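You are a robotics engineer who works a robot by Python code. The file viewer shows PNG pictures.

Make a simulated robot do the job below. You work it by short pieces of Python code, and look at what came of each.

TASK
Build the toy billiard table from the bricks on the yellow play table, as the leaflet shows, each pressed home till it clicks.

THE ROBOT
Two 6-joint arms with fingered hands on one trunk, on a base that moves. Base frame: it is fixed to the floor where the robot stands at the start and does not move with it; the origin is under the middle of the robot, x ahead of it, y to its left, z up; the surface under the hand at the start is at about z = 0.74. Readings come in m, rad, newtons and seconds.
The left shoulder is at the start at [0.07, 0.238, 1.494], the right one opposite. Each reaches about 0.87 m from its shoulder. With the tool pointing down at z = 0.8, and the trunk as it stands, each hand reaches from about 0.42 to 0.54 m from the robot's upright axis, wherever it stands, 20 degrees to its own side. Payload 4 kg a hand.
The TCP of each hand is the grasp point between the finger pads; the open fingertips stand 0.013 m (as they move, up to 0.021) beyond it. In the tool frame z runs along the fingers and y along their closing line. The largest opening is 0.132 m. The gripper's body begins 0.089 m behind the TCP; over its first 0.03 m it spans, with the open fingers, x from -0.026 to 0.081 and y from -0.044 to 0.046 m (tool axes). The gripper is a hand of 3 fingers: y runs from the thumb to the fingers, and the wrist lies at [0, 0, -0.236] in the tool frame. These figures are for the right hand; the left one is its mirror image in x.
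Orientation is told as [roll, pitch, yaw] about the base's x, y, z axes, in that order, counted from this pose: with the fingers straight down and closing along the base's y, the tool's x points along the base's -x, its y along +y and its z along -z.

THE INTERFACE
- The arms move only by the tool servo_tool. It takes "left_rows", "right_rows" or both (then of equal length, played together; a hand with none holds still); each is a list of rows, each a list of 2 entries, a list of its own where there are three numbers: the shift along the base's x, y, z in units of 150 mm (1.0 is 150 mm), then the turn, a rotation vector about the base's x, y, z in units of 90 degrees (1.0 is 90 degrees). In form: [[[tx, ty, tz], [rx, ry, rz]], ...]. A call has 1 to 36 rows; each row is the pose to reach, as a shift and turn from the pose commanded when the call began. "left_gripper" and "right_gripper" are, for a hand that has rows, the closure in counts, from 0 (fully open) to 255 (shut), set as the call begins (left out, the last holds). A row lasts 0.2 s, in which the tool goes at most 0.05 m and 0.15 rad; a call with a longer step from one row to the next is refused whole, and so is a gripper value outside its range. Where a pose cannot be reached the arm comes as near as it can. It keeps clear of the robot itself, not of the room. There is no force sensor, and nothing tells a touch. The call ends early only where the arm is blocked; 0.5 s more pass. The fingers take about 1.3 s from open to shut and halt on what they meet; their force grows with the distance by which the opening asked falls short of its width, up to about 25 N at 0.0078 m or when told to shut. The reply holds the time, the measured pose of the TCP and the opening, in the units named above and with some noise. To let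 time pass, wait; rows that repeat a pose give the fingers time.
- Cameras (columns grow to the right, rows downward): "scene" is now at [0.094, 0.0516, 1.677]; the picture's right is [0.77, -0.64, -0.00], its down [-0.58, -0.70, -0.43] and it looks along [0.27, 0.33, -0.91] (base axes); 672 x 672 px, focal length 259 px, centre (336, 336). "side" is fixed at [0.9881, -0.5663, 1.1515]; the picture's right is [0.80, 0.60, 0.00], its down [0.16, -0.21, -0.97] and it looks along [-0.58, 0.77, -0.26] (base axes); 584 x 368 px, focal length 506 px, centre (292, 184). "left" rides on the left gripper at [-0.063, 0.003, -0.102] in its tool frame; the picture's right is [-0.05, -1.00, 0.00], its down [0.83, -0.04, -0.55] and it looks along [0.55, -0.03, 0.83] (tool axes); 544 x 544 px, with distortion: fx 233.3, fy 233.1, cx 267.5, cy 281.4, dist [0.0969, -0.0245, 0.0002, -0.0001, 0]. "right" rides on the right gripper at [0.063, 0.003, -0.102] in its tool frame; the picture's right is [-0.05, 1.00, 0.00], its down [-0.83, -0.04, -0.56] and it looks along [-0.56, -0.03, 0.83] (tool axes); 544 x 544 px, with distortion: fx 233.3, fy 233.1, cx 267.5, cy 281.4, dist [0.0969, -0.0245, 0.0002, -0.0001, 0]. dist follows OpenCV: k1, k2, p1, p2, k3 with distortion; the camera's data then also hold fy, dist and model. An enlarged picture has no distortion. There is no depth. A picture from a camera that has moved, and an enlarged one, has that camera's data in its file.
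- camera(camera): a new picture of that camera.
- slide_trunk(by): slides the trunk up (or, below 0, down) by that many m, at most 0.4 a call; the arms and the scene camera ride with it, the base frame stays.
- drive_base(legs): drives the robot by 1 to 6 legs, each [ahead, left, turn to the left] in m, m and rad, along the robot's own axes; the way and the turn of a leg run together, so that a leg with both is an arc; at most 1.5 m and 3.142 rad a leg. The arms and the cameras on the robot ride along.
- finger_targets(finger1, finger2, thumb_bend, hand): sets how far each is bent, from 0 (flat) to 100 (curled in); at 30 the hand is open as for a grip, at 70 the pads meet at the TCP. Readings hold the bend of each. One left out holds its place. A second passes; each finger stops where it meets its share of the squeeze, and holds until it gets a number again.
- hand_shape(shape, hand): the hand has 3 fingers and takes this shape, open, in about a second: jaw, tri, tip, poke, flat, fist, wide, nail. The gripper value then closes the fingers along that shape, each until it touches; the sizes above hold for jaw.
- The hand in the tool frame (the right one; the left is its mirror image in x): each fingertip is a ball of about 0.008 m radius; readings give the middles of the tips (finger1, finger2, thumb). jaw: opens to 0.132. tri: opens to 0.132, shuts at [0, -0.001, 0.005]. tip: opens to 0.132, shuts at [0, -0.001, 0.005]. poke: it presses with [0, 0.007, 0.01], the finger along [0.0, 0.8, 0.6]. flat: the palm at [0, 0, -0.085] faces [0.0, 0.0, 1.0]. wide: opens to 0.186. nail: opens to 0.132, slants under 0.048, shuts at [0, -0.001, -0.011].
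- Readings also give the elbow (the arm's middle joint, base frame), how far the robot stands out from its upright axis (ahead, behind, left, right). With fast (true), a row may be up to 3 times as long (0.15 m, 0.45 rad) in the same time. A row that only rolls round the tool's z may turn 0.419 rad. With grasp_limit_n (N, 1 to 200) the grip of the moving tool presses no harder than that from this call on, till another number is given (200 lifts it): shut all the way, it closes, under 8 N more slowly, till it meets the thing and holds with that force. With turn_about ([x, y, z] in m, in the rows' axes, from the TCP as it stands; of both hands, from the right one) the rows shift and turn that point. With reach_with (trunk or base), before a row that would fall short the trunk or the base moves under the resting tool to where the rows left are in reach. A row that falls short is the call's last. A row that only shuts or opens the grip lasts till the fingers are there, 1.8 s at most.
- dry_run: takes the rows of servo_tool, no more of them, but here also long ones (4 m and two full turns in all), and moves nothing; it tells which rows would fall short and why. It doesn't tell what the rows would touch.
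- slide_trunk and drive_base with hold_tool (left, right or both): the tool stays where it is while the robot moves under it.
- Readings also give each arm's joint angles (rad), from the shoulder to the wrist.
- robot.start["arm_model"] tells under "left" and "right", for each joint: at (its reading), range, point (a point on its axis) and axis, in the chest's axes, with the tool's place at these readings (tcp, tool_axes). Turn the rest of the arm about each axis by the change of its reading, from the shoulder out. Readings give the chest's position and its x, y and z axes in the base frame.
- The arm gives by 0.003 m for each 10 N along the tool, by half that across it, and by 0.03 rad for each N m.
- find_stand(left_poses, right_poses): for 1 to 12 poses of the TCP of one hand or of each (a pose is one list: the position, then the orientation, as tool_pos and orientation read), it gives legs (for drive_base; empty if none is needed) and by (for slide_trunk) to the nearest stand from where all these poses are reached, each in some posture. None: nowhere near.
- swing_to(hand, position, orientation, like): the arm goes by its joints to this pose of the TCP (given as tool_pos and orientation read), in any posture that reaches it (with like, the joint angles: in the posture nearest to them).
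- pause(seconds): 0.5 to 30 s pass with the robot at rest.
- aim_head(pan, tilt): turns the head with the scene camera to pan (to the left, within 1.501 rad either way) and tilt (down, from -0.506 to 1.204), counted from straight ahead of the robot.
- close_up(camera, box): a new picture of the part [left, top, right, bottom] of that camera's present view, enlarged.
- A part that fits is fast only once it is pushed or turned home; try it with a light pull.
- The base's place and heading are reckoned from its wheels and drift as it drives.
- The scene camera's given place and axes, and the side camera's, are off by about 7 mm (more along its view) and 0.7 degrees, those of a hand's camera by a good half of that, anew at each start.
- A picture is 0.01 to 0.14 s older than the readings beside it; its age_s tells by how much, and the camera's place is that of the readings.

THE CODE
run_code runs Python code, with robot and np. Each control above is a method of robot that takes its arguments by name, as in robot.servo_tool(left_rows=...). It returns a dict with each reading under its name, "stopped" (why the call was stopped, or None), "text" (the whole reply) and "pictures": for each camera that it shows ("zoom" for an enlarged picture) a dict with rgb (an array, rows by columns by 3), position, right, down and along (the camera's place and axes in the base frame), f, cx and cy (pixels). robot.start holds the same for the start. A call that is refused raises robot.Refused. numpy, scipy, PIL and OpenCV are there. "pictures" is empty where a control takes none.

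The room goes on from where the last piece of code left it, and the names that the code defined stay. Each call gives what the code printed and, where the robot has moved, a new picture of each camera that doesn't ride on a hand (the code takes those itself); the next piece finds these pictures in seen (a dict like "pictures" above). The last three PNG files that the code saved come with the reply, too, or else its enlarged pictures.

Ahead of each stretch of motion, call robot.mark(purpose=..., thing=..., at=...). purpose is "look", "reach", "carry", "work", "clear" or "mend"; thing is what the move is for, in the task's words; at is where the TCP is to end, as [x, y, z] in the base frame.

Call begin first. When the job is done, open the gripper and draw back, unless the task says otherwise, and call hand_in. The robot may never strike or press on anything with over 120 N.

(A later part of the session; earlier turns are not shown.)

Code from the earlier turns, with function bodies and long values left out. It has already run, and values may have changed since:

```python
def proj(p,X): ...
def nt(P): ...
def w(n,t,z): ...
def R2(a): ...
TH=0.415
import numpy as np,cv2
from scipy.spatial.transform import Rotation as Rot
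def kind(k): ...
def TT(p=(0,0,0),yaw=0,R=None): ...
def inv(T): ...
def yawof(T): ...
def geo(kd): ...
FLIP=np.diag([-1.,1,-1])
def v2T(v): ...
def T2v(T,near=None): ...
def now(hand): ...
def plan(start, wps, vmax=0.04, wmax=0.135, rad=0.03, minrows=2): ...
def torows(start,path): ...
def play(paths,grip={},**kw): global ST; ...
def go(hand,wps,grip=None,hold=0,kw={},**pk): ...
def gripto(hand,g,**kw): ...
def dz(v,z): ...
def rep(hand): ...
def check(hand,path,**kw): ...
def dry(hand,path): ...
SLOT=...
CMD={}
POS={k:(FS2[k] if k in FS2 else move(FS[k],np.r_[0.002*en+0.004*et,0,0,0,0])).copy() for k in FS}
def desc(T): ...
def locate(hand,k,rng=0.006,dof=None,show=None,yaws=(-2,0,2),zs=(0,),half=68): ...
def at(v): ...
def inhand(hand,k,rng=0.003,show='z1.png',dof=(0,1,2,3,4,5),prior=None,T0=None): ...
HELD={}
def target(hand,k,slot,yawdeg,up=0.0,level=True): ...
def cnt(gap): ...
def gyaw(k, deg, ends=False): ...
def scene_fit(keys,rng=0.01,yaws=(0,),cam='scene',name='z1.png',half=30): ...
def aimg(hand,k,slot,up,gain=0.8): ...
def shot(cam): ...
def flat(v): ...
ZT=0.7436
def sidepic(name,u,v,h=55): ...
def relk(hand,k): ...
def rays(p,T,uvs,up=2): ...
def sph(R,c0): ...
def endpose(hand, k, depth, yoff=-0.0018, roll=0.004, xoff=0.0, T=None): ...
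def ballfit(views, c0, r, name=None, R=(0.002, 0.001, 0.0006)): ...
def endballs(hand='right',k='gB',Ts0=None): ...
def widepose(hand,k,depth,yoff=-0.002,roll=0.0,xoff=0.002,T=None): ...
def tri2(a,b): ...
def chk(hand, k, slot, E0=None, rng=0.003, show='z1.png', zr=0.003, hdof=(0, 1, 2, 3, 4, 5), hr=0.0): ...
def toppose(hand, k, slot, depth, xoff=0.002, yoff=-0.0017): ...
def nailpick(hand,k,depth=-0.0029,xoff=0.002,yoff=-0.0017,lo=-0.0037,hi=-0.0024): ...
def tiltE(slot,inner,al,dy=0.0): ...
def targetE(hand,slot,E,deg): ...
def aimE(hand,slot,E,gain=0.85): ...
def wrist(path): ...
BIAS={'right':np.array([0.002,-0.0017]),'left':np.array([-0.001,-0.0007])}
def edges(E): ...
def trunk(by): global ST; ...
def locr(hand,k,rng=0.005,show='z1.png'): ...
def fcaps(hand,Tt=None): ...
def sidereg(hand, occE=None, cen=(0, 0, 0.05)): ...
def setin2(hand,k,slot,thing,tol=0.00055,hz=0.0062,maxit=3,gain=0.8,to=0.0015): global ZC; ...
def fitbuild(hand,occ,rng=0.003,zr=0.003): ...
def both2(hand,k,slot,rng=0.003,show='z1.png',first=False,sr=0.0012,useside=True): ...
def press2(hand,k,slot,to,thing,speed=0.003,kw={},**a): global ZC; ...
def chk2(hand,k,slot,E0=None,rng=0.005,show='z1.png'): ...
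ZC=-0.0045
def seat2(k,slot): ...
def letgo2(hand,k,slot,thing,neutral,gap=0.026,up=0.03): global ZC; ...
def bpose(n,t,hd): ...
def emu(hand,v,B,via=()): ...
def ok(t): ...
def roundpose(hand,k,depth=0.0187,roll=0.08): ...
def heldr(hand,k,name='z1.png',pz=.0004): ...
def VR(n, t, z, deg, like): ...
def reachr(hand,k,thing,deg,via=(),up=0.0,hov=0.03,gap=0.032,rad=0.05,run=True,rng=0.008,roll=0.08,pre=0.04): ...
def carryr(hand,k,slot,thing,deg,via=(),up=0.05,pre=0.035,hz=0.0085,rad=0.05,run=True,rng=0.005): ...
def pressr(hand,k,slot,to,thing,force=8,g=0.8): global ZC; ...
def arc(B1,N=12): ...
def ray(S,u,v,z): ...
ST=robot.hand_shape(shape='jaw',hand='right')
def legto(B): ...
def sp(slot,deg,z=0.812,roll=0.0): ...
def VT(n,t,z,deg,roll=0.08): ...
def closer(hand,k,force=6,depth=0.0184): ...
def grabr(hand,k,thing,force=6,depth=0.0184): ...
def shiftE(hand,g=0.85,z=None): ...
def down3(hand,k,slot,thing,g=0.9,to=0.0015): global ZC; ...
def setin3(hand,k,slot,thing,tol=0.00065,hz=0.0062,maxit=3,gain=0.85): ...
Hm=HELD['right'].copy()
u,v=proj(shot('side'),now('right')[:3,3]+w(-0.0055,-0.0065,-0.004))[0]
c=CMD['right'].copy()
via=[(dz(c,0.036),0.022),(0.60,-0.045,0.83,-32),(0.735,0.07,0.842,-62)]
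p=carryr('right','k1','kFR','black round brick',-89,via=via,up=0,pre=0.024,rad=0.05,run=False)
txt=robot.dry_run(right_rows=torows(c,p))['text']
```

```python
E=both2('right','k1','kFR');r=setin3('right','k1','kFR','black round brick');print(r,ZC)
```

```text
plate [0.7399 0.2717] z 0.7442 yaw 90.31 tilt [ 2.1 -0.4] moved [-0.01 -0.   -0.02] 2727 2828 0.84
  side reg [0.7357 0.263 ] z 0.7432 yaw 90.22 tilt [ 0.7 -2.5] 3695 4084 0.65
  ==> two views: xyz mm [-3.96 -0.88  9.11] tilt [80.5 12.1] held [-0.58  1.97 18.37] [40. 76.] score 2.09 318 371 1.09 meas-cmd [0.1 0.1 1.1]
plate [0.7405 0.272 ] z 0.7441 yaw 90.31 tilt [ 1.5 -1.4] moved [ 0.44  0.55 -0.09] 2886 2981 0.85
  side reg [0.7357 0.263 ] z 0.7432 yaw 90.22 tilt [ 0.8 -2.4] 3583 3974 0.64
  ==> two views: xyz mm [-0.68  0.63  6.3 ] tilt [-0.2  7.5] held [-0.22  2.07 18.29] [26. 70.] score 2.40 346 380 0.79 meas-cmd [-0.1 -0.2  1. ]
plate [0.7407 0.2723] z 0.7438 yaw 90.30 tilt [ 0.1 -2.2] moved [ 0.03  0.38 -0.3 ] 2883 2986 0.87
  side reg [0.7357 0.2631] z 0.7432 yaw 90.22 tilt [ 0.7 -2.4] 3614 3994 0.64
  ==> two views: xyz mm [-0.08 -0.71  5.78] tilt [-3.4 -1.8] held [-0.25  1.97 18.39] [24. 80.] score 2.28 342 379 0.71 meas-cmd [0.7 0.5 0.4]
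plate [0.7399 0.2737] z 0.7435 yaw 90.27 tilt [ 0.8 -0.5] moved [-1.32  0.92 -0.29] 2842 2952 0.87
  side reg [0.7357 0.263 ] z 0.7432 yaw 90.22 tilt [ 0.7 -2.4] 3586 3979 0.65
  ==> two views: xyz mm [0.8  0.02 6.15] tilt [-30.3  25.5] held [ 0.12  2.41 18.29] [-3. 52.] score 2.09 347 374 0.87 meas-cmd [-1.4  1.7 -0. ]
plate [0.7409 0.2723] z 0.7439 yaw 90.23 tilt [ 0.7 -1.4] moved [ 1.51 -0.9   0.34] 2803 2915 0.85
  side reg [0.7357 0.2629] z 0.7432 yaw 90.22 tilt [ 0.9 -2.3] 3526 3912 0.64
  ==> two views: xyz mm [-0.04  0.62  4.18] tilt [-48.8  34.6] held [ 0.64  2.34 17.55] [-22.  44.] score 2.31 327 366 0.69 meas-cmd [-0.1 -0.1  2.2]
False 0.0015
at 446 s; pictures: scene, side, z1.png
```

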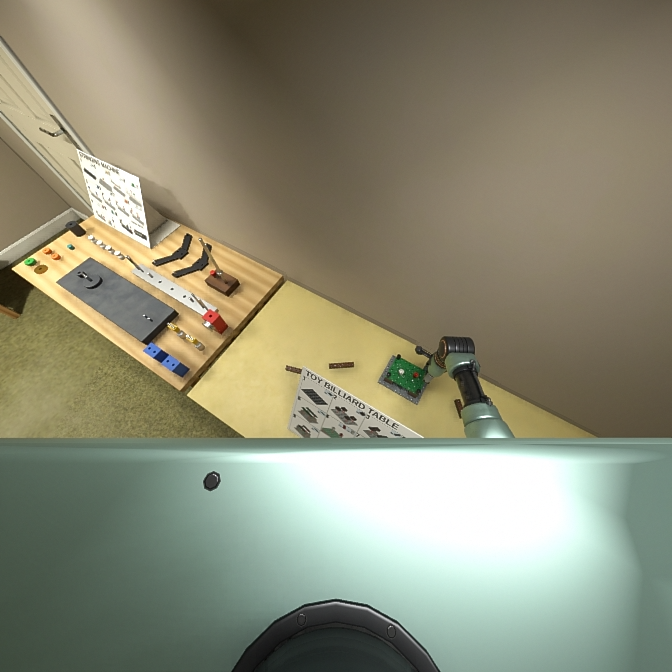

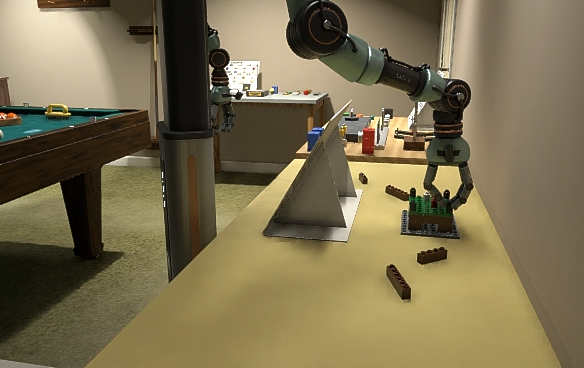

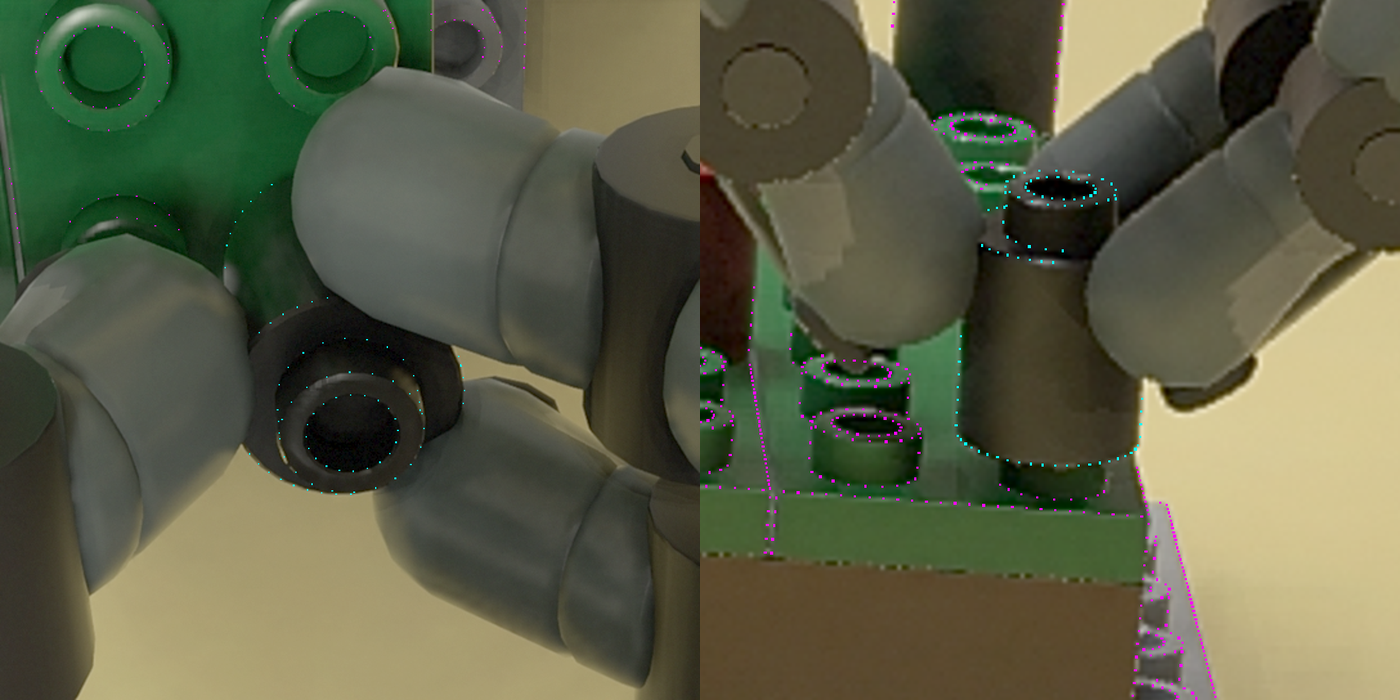

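```python
robot.mark(purpose="mend",thing="black round brick",at=at(dz(CMD['right'],-0.0015)))
c=CMD['right'].copy();v=aimg('right','k1','kFR',0.0042,0.65);v[2]=c[2]+0.0038
go('right',[(dz(c,0.003),0.003),(v,0.0015)],hold=1,rad=0.0005);E=both2('right','k1','kFR')
```

```text
plate [0.7405 0.2726] z 0.7425 yaw 90.32 tilt [ 1.4 -1.1] moved [-0.5   0.09 -1.36] 2833 2941 0.88
  side reg [0.7357 0.263 ] z 0.7432 yaw 90.23 tilt [ 0.7 -2.4] 3606 3994 0.65
  ==> two views: xyz mm [0.17 0.04 5.31] tilt [-2.3 -8.1] held [ 0.15  1.93 18.4 ] [-0. 65.] score 2.36 327 359 0.64 meas-cmd [-0.2  0.9 -0.9]
at 448 s; pictures: scene, side, z1.png
```

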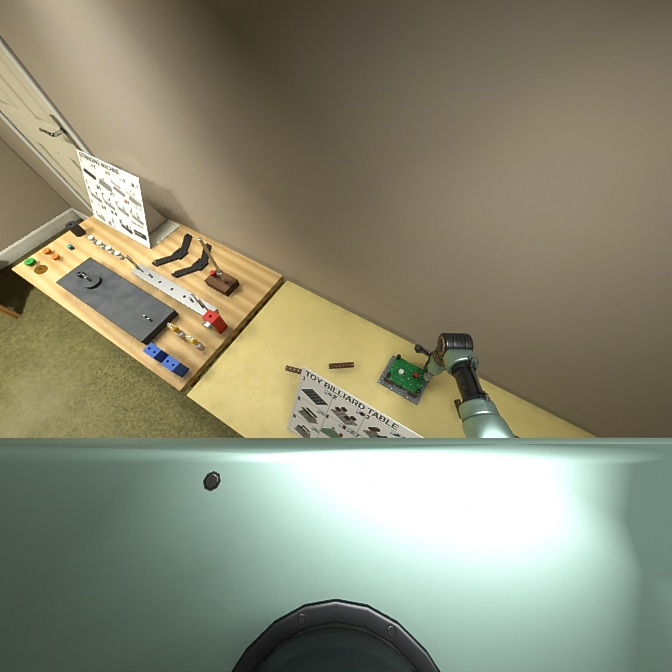

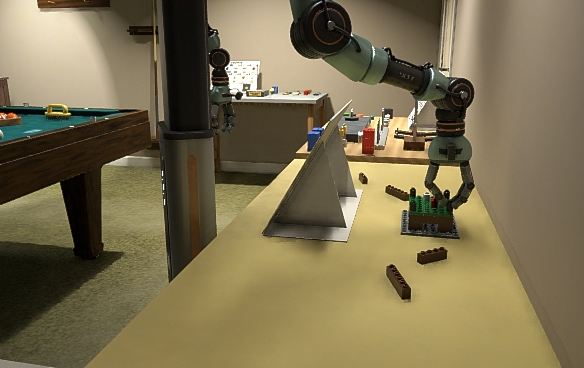

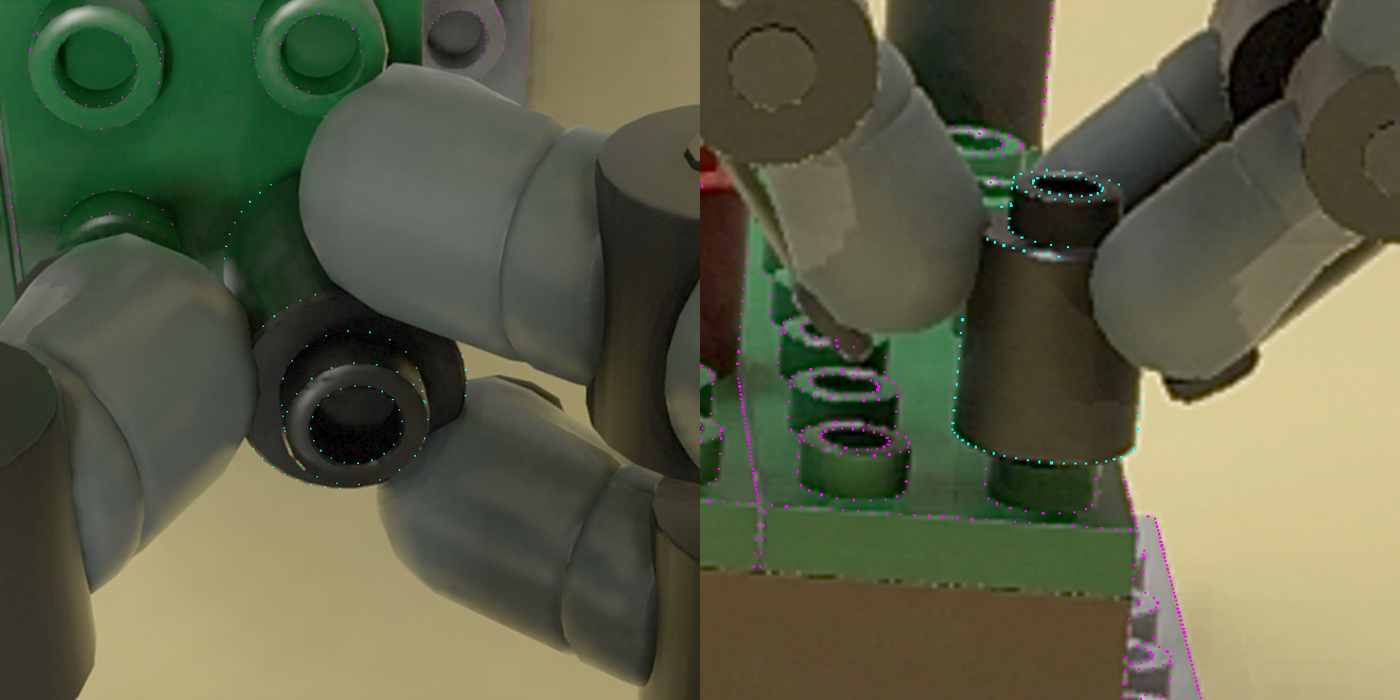

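```python
E=down3('right','k1','kFR','black round brick',g=0.5)
```

```text
plate [0.7403 0.2718] z 0.7437 yaw 90.21 tilt [ 1.8 -1.9] moved [ 0.14 -0.74  1.18] 2832 2947 0.87
  side reg [0.7357 0.2629] z 0.7432 yaw 90.17 tilt [ 0.7 -2.4] 3418 3782 0.68
  ==> two views: xyz mm [ 0.1  -0.12  3.2 ] tilt [-1.2 -0.5] held [ 0.25  2.13 17.68] [ 1. 58.] score 2.33 331 370 0.65 meas-cmd [-0.1 -0.1  1.2]
at 449 s; pictures: scene, side, z1.png
```

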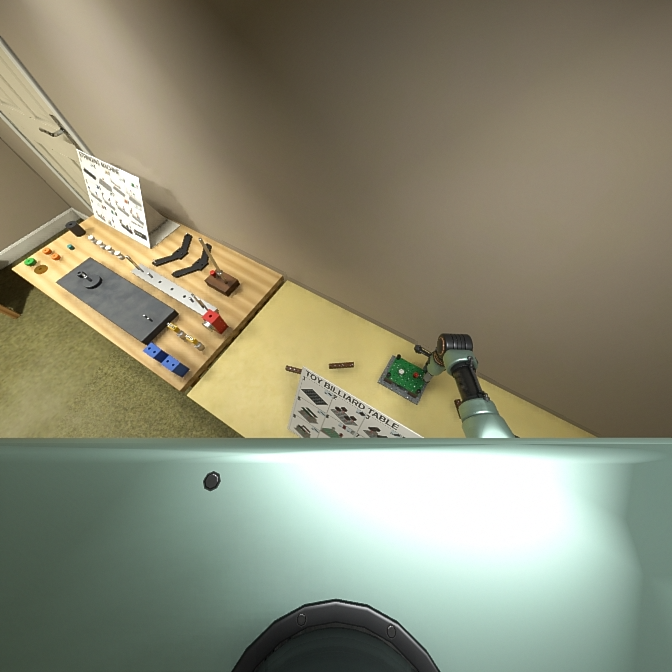

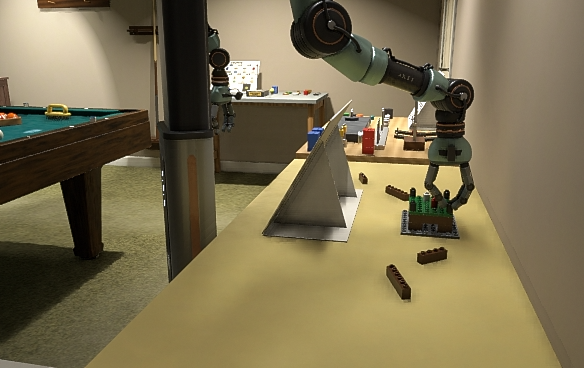

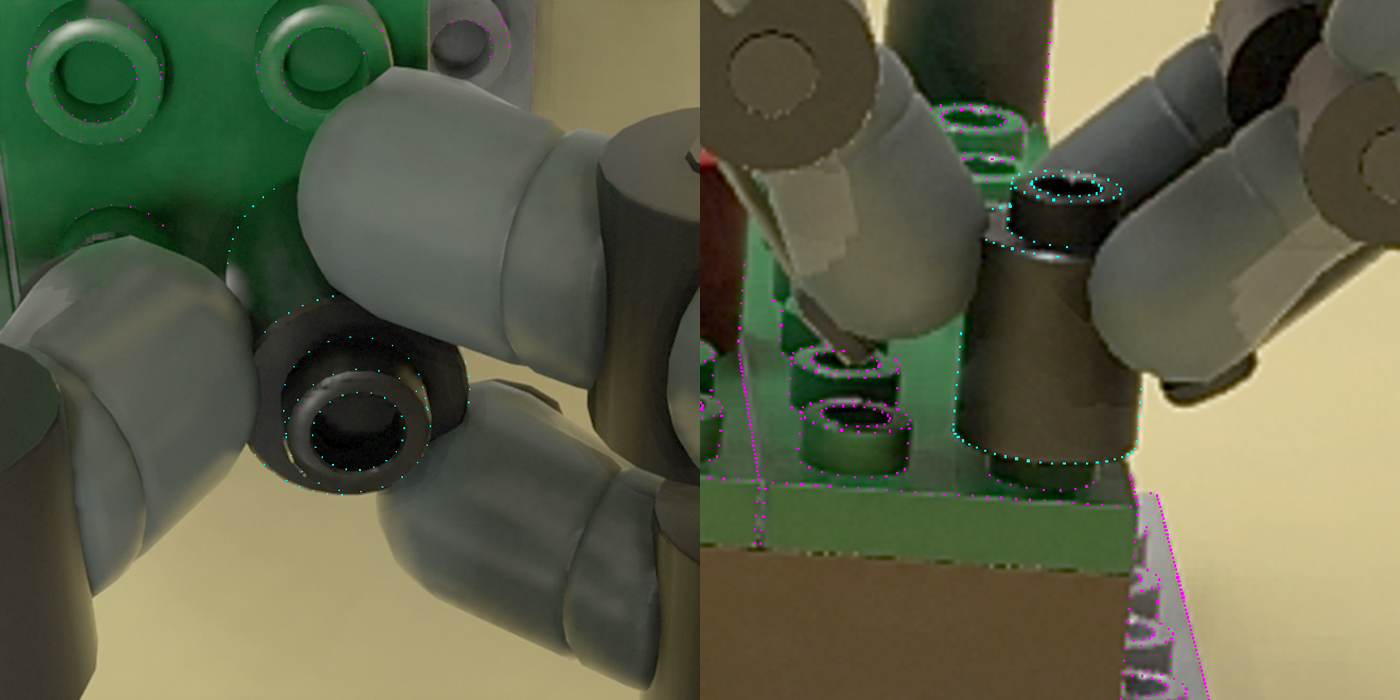

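```python
E=pressr('right','k1','kFR',-0.006,'black round brick')
```

```text
plate [0.7397 0.2719] z 0.7427 yaw 90.28 tilt [ 3.3 -0.7] moved [-0.62 -0.21 -0.98] 2645 2745 0.86
  side reg [0.7357 0.263 ] z 0.7432 yaw 90.17 tilt [ 0.8 -2.7] 3392 3746 0.68
  ==> two views: xyz mm [-0.04 -0.3  -0.03] tilt [1. 9.] held [ 0.17  2.58 16.69] [-2. 47.] score 2.04 321 361 0.95 meas-cmd [-0.7 -0.1  3.5]
  seat z 0.05 mm 61 1.27 |  seat z -0.02 mm 48 0.91 |
right nt [0.777 0.216] z 0.8103 yaw -88.8 meas-cmd mm [-0.75 -0.11  3.52] mrad [-0.6 -5.6  3.4] gap 0.0057 tips [[0.0117, 0.0083, 0.0048], [-0.0129, 0.0126, 0.0044], [-0.0002, -0.0106, 0.0037]] q [0.065, 0.147, 0.0, 1.164, 0.129, -1.187, 0.487] zs 1.4931
at 450 s; pictures: scene, side, z1.png
```

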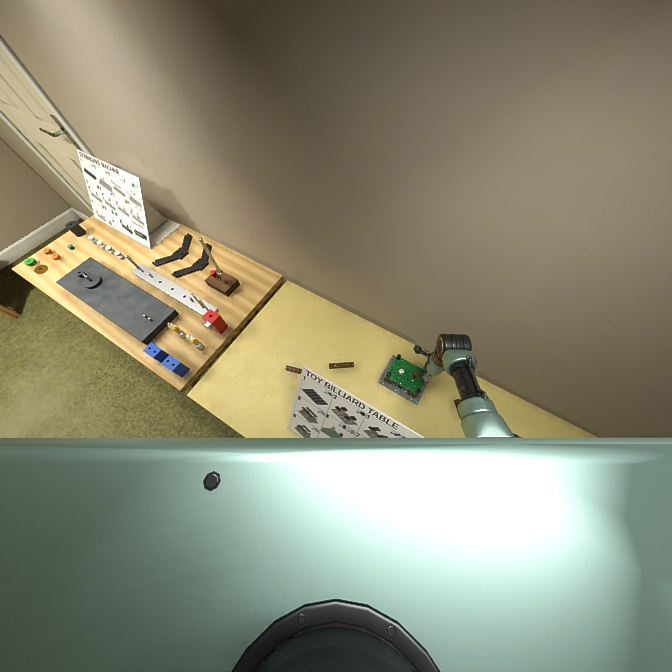

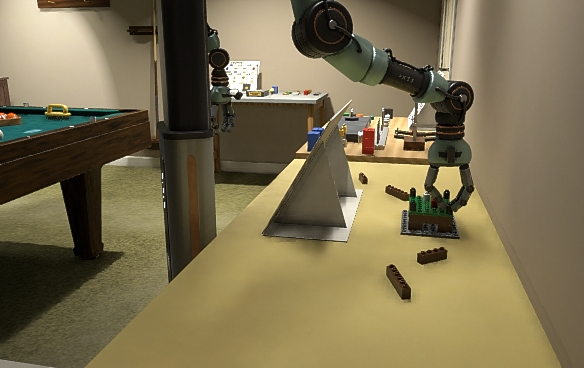

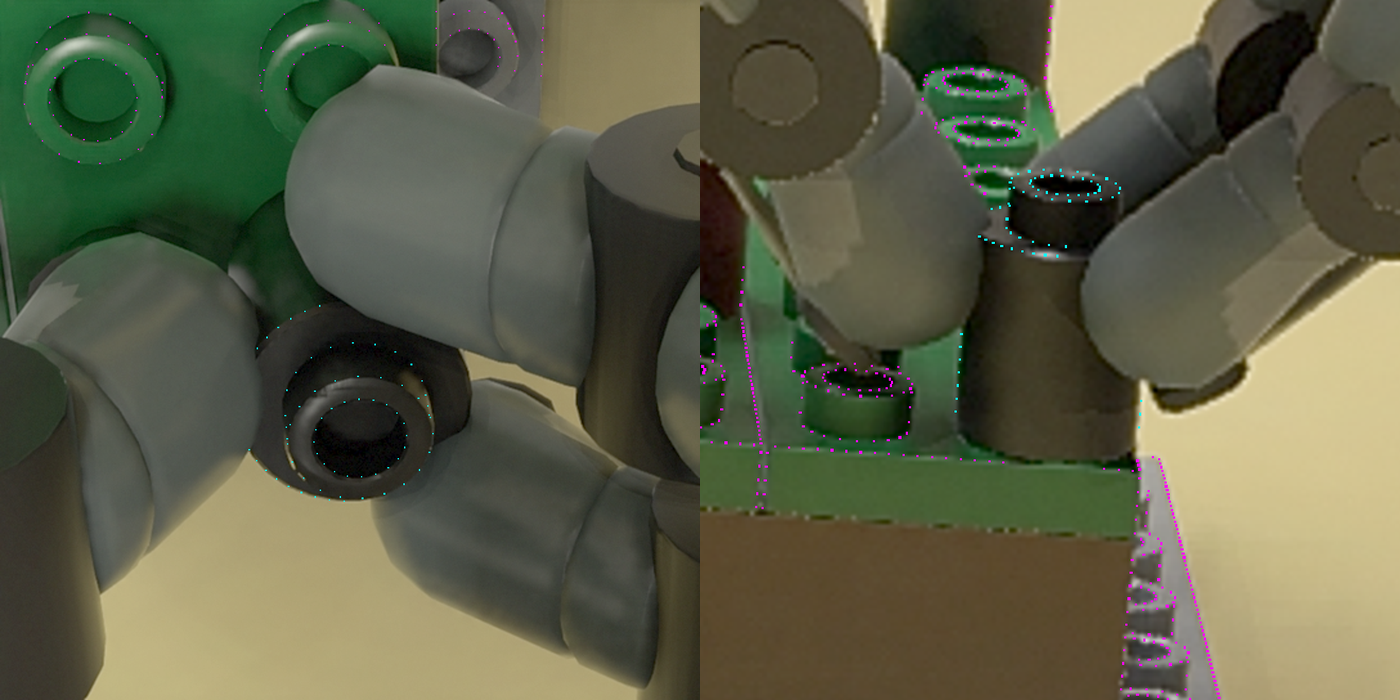

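```python
E=press2('right','k1','kFR',0.0018,'black round brick',speed=0.004,sr=0.002);seat2('k1','kFR');rep('right')
```

```text
plate [0.7401 0.2709] z 0.7439 yaw 89.79 tilt [0.6 8. ] moved [ 0.81 -0.76  1.19] 2817 2920 0.89
  side reg [0.7357 0.2618] z 0.7440 yaw 89.78 tilt [-1.2  7.1] 3310 3709 0.69
  ==> two views: xyz mm [-0.04 -0.12  0.04] tilt [-2.7  2.7] held [ 0.09  2.57 17.98] [ 3. 46.] score 2.12 334 370 0.92 meas-cmd [-0.7 -1.  -1.1]
  seat z 0.18 mm 64 1.29 |  seat z 0.18 mm 48 0.56 |
right nt [0.777 0.215] z 0.8134 yaw -88.9 meas-cmd mm [-0.71 -1.   -1.13] mrad [-5.1 -4.9  1.3] gap 0.0056 tips [[0.0124, 0.009, 0.005], [-0.0127, 0.0133, 0.0046], [-0.0002, -0.0106, 0.0037]] q [0.054, 0.15, 0.0, 1.189, 0.133, -1.204, 0.489] zs 1.4934
at 452 s; pictures: scene, side, z1.png
```

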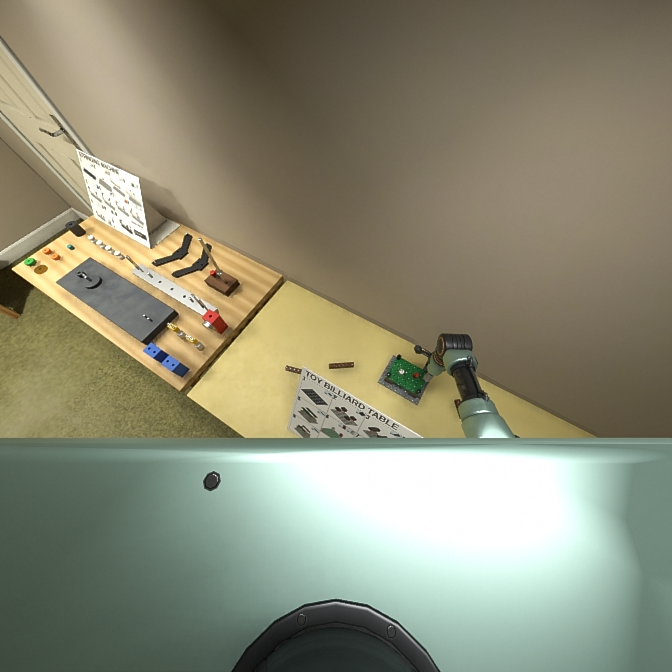

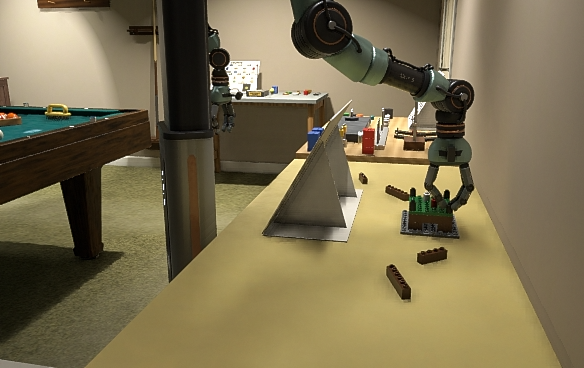

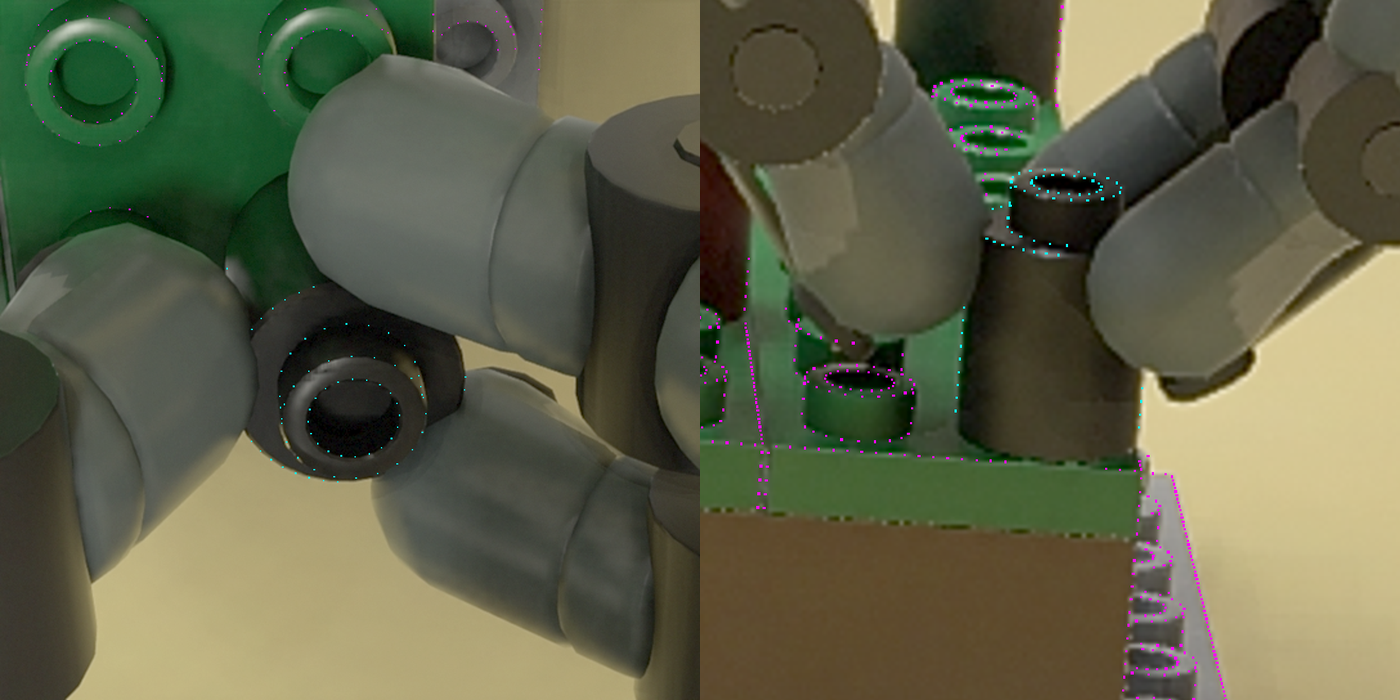

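```python
letgo2('right','k1','kFR','black round brick',neutral=-0.0003,gap=0.03,up=0.025);rep('right')
def railpose(hand,k,deg,off,depth=0.0186,roll=0.045):
    # tool pose for gripping a 1xN brick across its width; off = true shift of the tips along the yaw direction
    y=gyaw(k,deg,False);b=BIAS[hand];T0=v2T(np.r_[0,0,0,0,0,y]);H=inv(T0)@TT(yaw=y);s=np.sign(H[0,0])
    R=Rot.from_rotvec([roll,0,0]).as_matrix()@np.diag([s,-s,-1.]);P=TT([*(POS[k][:2,3]+off*R2(y)[:,0]),ZT],y)
    return T2v(P@inv(TT([b[0],b[1]-0.0005+roll*0.016,depth],R=R)),y)
def reachb(hand,k,thing,deg,off,via=(),up=0.0,hov=0.03,gap=0.036,rad=0.05,run=True,rng=0.007,pre=0.03):
    c=CMD[hand].copy();g=railpose(hand,k,deg,off);v=dz(g,hov)
    p=plan(c,([(dz(c,up),0.025)] if up else [])+list(via)+[dz(v,pre),(v,0.015)],rad=rad);check(hand,wrist(p))
    if not run:dry(hand,np.vstack([p,g[None]]));print(np.round([np.r_[nt(x[:3]),x[2:5],np.degrees(x[5]-TH)] for x in np.vstack([p,g[None]])],3));return p
    robot.mark(purpose="reach",thing=thing,at=at(g))
    play({hand:np.vstack([p,p[-1:]])},{hand:None if gap is None else cnt(gap)});print(ST['stopped']);rep(hand)
    POS[k]=TT([*POS[k][:2,3],ZT],yawof(POS[k]));locate(hand,k,rng,dof=(0,1,5),show='z1.png');relk(hand,k)
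p=reachb('right','b14a','brown 1x4 brick',-141,0.006,via=[VT(0.765,0.15,0.84,-105,0.055)],run=False)
```

```text
right nt [0.778 0.217] z 0.8368 yaw -88.9 meas-cmd mm [-0.35  1.14 -0.62] mrad [-3.7 -6.5  2.3] gap 0.0319 tips [[0.0125, 0.0238, 0.0053], [-0.0112, 0.0243, 0.0042], [-0.0002, -0.0238, 0.0044]] q [0.026, 0.159, 0.0, 1.299, 0.14, -1.286, 0.501] zs 1.4934
check right rows 10 ik err 0.000 arm clr 0.085 hand clr 0.139 qmin [-0.25  0.18  1.26] qmax [0.01 0.44 1.42]
every row is in reach
right fingertips at the last pose, as now bent (base frame): [[0.679, 0.345, 0.758], [0.668, 0.324, 0.758], [0.631, 0.356, 0.757]]
[[   0.775    0.203    0.838    0.054    0.002  -92.043]
 [   0.77     0.178    0.839    0.054    0.001  -98.116]
 [   0.764    0.151    0.838    0.054    0.    -105.708]
 [   0.759    0.128    0.836    0.053    0.    -113.299]
 [   0.753    0.107    0.832    0.051    0.    -120.889]
 [   0.747    0.086    0.828    0.048    0.    -128.48 ]
 [   0.741    0.066    0.824    0.046    0.    -136.071]
 [   0.737    0.054    0.81     0.045    0.    -140.465]
 [   0.737    0.054    0.798    0.045    0.    -140.475]
 [   0.737    0.054    0.792    0.045    0.    -140.475]
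 [   0.737    0.054    0.762    0.045    0.    -140.475]]
at 455 s; pictures: scene, side
```

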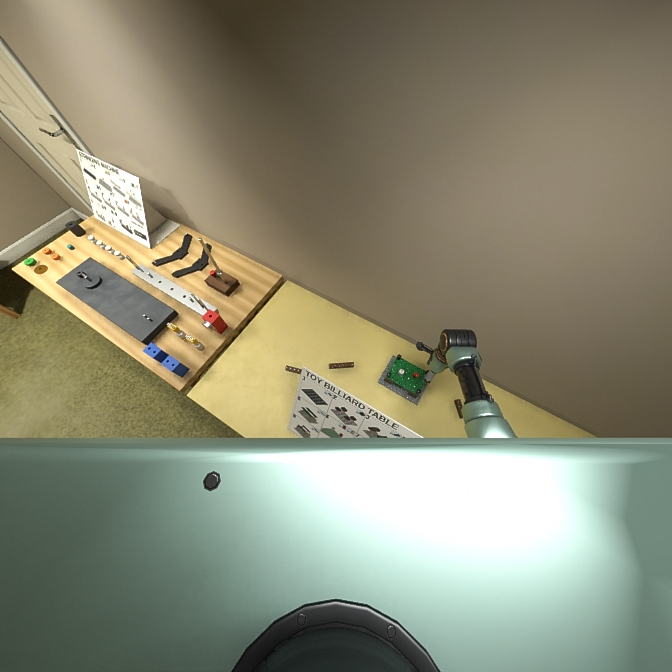

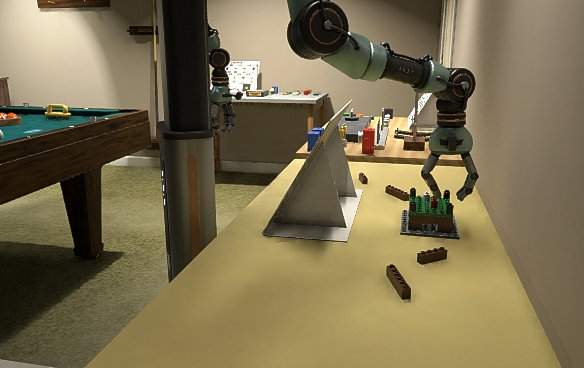

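```python
def railpose(hand,k,deg,off,depth=0.0186,roll=0.045):
    y=gyaw(k,deg,False);b=BIAS[hand];T0=v2T(np.r_[0,0,0,0,0,y]);H=inv(T0)@TT(yaw=y);s=np.sign(H[0,0])
    R=Rot.from_rotvec([roll,0,0]).as_matrix()@np.diag([s,-s,-1.]);P=TT([*(POS[k][:2,3]+off*R2(y)[:,0]),ZT],y)
    return T2v(P@inv(TT([b[0],b[1]-0.0003-roll*0.016,depth],R=R)),y)
reachb('right','b14a','brown 1x4 brick',-141,0.006,via=[VT(0.765,0.15,0.84,-105,0.055)])
```

```text
check right rows 10 ik err 0.000 arm clr 0.085 hand clr 0.140 qmin [-0.25  0.18  1.26] qmax [0.01 0.45 1.42]
None
right nt [0.736 0.052] z 0.7919 yaw -140.6 meas-cmd mm [-1.19 -1.73 -0.4 ] mrad [ 1.5 -3.7 -1.8] gap 0.0368 tips [[0.0121, 0.0267, 0.0056], [-0.0121, 0.0267, 0.005], [0.0, -0.0266, 0.0044]] q [-0.222, 0.421, 0.0, 1.269, 0.421, -1.063, 1.326] zs 1.494
b14a [0.7422 0.0609] z 0.7436 yaw 39.53 tilt [0. 0.] moved [-1.3  0.9  0. ] 2.39 {'n': 365, 'N': 392, 'sg': 0.5, 'sd': [0.01, 0.02, 0.0, 0.0, 0.0, 0.63]}
  part in tool: mm [10.45 -5.39 48.07] up mrad [-3.7 46.5] yaw -179.90
at 457 s; pictures: scene, side, z1.png
```

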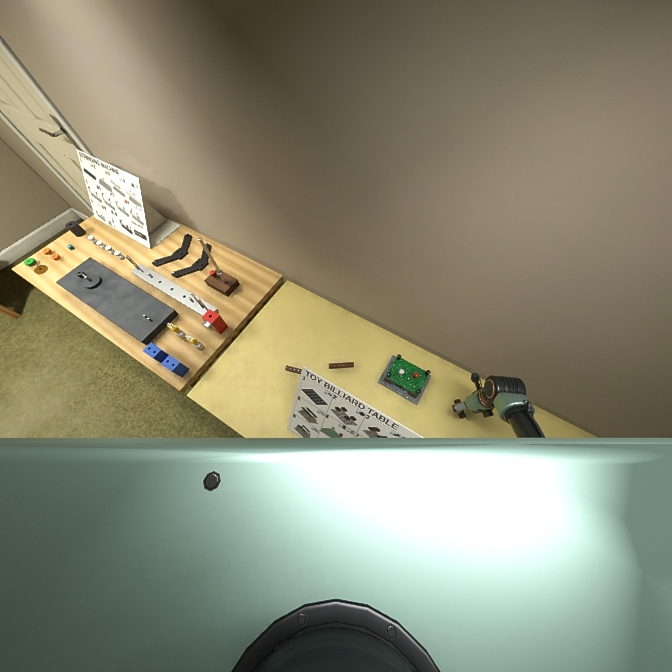

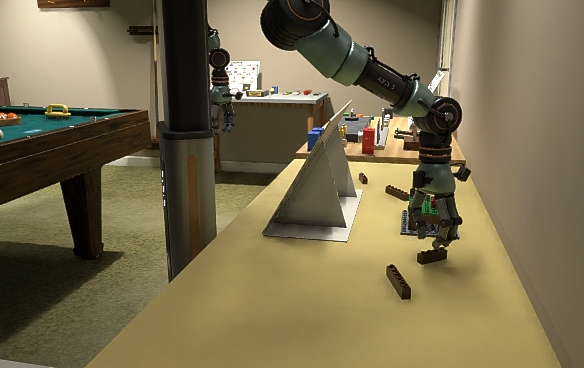

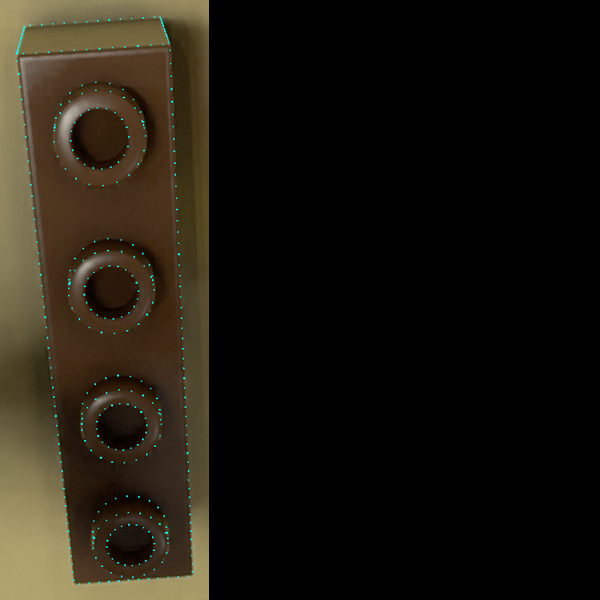

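```python
def grabb(hand,k,thing,off,depth=0.0184,force=200):
    def pose():
        m=T2v(now(hand),CMD[hand][5]);g=railpose(hand,k,np.degrees(m[5]-TH),off,depth);return CMD[hand]+g-m
    v=pose();robot.mark(purpose="reach",thing=thing,at=at(v))
    go(hand,[(dz(v,0.02),0.01),(v,0.009)],rad=0.006,hold=1)
    locate(hand,k,0.002,dof=(0,1,5),yaws=(0,));H=relk(hand,k);v=pose();c=CMD[hand];e=v-c
    if np.abs(e[:2]).max()>0.0022 or abs(e[2])>0.0009:
        v[3:5]=c[3:5];go(hand,[(c+0.9*(v-c),0.003)]);locate(hand,k,0.002,dof=(0,1,5),yaws=(0,));H=relk(hand,k)
    gripto(hand,255,grasp_limit_n=force);rep(hand)
    H[1,3]=BIAS[hand][1]-0.001;HELD[hand]=H;inhand(hand,k,rng=0.002)
grabb('right','b14a','brown 1x4 brick',0.006)
```

```text
b14a [0.7431 0.0619] z 0.7436 yaw 39.42 tilt [0. 0.] moved [0.3 1.3 0. ] 2.3 {'n': 374, 'N': 392, 'sg': 0.8, 'sd': [0.02, 0.02, 0.0, 0.0, 0.0, 0.82]}
  part in tool: mm [ 8.66 -3.94 18.4 ] up mrad [-1.7 46. ] yaw -180.00
right nt [0.738 0.054] z 0.7618 yaw -140.6 meas-cmd mm [-0.17 -1.15 -0.71] mrad [ 2.7 -5.6 -3.8] gap 0.0126 tips [[0.0126, 0.0129, 0.0053], [-0.0117, 0.0144, 0.005], [-0.0001, -0.0135, 0.0035]] q [-0.145, 0.375, 0.0, 1.096, 0.398, -0.974, 1.267] zs 1.494
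in hand b14a pos mm [ 8.43 -1.67 17.26] up in tool mrad [-6.3 58.7] yaw -178.76 2.28 {'n': 338, 'N': 356, 'sg': 0.56, 'sd': [0.06, 0.06, 0.08, 1.94, 2.68, 0.71]} | world [0.7444 0.0604] z 0.7445 yaw 40.68 tilt [  4.6 -12.4]
at 460 s; pictures: scene, side, z1.png
```

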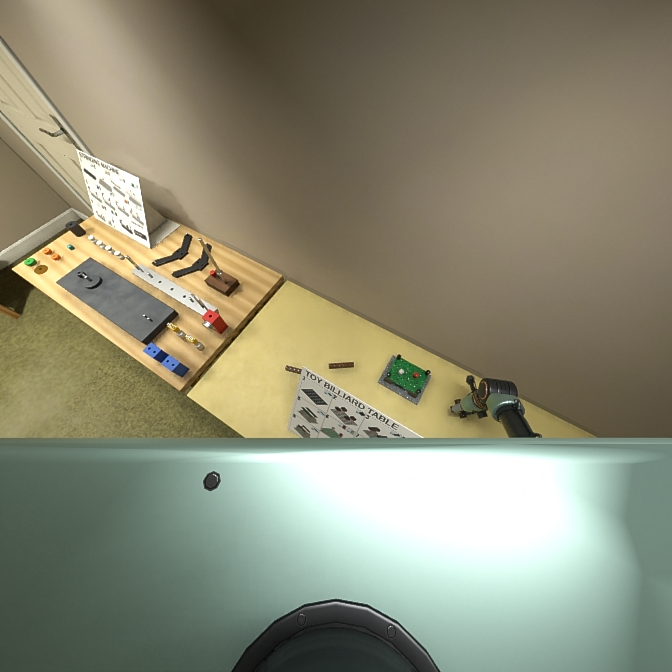

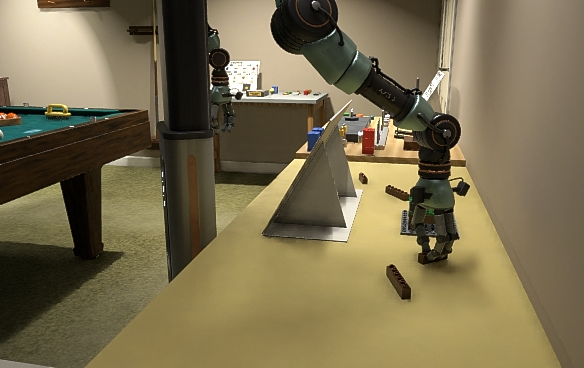

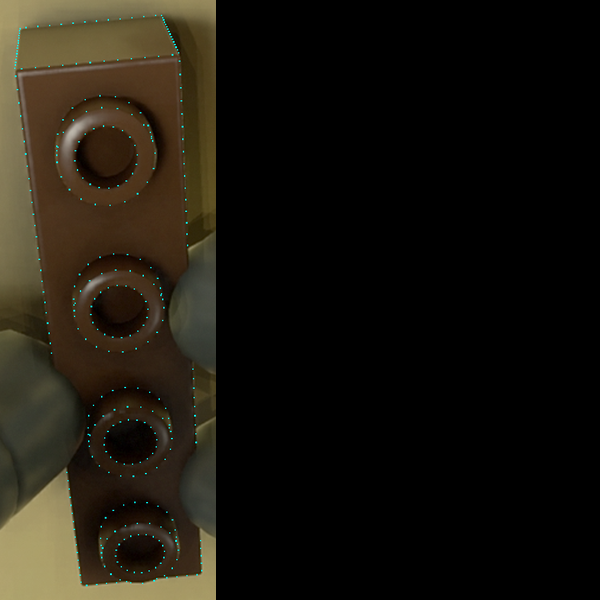

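```python
print(geo('r'),geo(kind('b14a')),geo(kind('b16a')))
def rtarget(hand,k,slot,deg,up,out=0.0):
    v=target(hand,k,slot,deg,up);s=SLOT[slot][:3,3];d=np.r_[np.sign(np.round(s[:2],3)),0];v[:3]+=POS['plate'][:3,:3]@d*out;return v
o=scene_fit(['plate'],rng=0.012,name=None);print(desc(POS['plate']))
HELD['right'][2,3]+=0.0005
POS['plate']=TT(w(0.7415,0.2705,ZT),yawof(o['plate']))
c=CMD['right'].copy();v=rtarget('right','b14a','railR',-180,0.008,0.022);print(nt(v[:3]),v)
p=plan(c,[(dz(c,0.012),0.008),(dz(c,0.06),0.022),(np.r_[v[:2]+w(0,-0.035,0)[:2],v[2]+0.002,v[3:]],0.03),(v,0.012)],rad=0.03);check('right',wrist(p));dry('right',p)
print(np.round([np.r_[nt(x[:3]),x[2:5],np.degrees(x[5]-TH)] for x in p],3))
```

```text
(0.007725, 0.007725, 0.0192, array([[0., 0.]])) (0.031725, 0.007725, 0.0192, array([[-0.024,  0.   ],
       [-0.008,  0.   ],
       [ 0.008,  0.   ],
       [ 0.024,  0.   ]])) (0.047725000000000004, 0.007725, 0.0192, array([[-0.04 ,  0.   ],
       [-0.024,  0.   ],
       [-0.008,  0.   ],
       [ 0.008,  0.   ],
       [ 0.024,  0.   ],
       [ 0.04 ,  0.   ]]))
scene plate [0.7428 0.2619] z 0.7428 yaw 89.88 tilt [0. 0.] vs POS nt [ 0.003 -0.009] 2.47 5401 5611 0.77
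[0.7401 0.2709] z 0.7439 yaw 89.79 tilt [0.6 8. ]
[0.733 0.192] [ 0.59353337  0.47111854  0.82068163  0.05871345 -0.00629348 -2.75081522]
check right rows 13 ik err 0.000 arm clr 0.069 hand clr 0.136 qmin [-0.24  0.14  1.1 ] qmax [-0.05  0.44  1.41]
every row is in reach
right fingertips at the last pose, as now bent (base frame): [[0.609, 0.463, 0.817], [0.587, 0.453, 0.817], [0.588, 0.482, 0.817]]
[[   0.739    0.055    0.766    0.043    0.004 -140.368]
 [   0.739    0.055    0.772    0.043    0.004 -140.368]
 [   0.739    0.055    0.79     0.043    0.004 -140.368]
 [   0.739    0.057    0.812    0.044    0.004 -141.104]
 [   0.738    0.074    0.822    0.046    0.002 -147.947]
 [   0.737    0.093    0.823    0.049    0.    -155.39 ]
 [   0.736    0.111    0.823    0.052   -0.002 -162.832]
 [   0.735    0.13     0.823    0.055   -0.004 -170.274]
 [   0.734    0.149    0.823    0.057   -0.005 -177.702]
 [   0.733    0.166    0.822    0.059   -0.006 -181.109]
 [   0.733    0.178    0.821    0.059   -0.006 -181.388]
 [   0.733    0.187    0.821    0.059   -0.006 -181.388]
 [   0.733    0.192    0.821    0.059   -0.006 -181.388]]
at 460 s; pictures: scene, side, 2680_zoom.png
```

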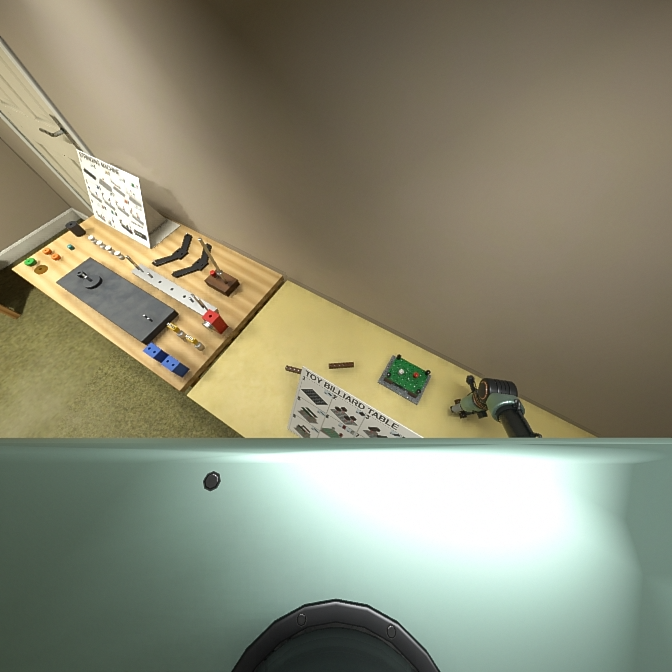

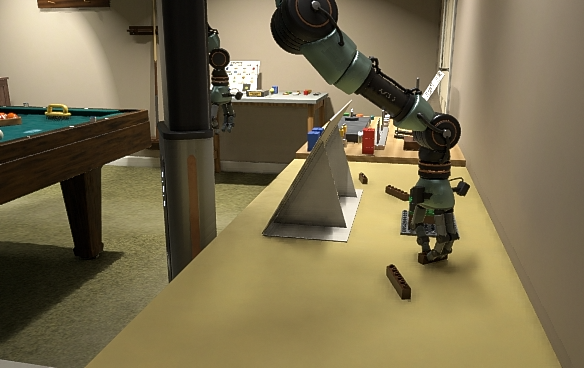

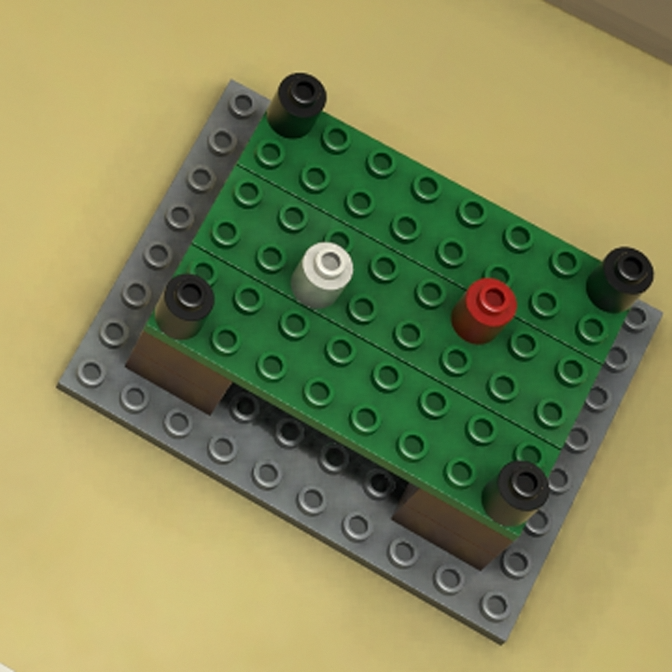

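```python
robot.mark(purpose="carry",thing="brown 1x4 brick",at=at(target('right','b14a','railR',-180,0)))
play({'right':np.vstack([p,p[-1:]])});print(ST['stopped']);rep('right')
def yawE(E):return np.degrees((yawof(E)+np.pi/2)%np.pi-np.pi/2)
E=both2('right','b14a','railR',rng=0.006,sr=0.002);print('yaw',yawE(E),np.degrees(yawof(SLOT['railR'])))
```

```text
None
right nt [0.731 0.192] z 0.8201 yaw -181.3 meas-cmd mm [-1.85 -1.15 -0.61] mrad [-1.4 -4.3  1.6] gap 0.0126 tips [[0.0126, 0.0129, 0.0053], [-0.0117, 0.0144, 0.005], [-0.0001, -0.0135, 0.0035]] q [-0.059, 0.143, 0.0, 1.337, 0.105, -1.318, 2.129] zs 1.494
plate [0.7431 0.2695] z 0.7432 yaw 90.04 tilt [ 0.6 -1. ] moved [ 1.82 -0.26 -0.43] 3322 3505 0.64
  side reg [0.7357 0.2617] z 0.7433 yaw 89.97 tilt [ 0.8 -2.5] 2561 2862 0.65
  ==> two views: xyz mm [ 4.26 21.17  8.04] tilt [-5.5  4.4] held [ 8.21 -1.73 17.58] [-4. 63.] score 2.54 907 971 0.55 meas-cmd [-1.8 -1.2 -0.6]
yaw -0.0993605906862111 89.99999999999999
at 464 s; pictures: scene, side, z1.png
```

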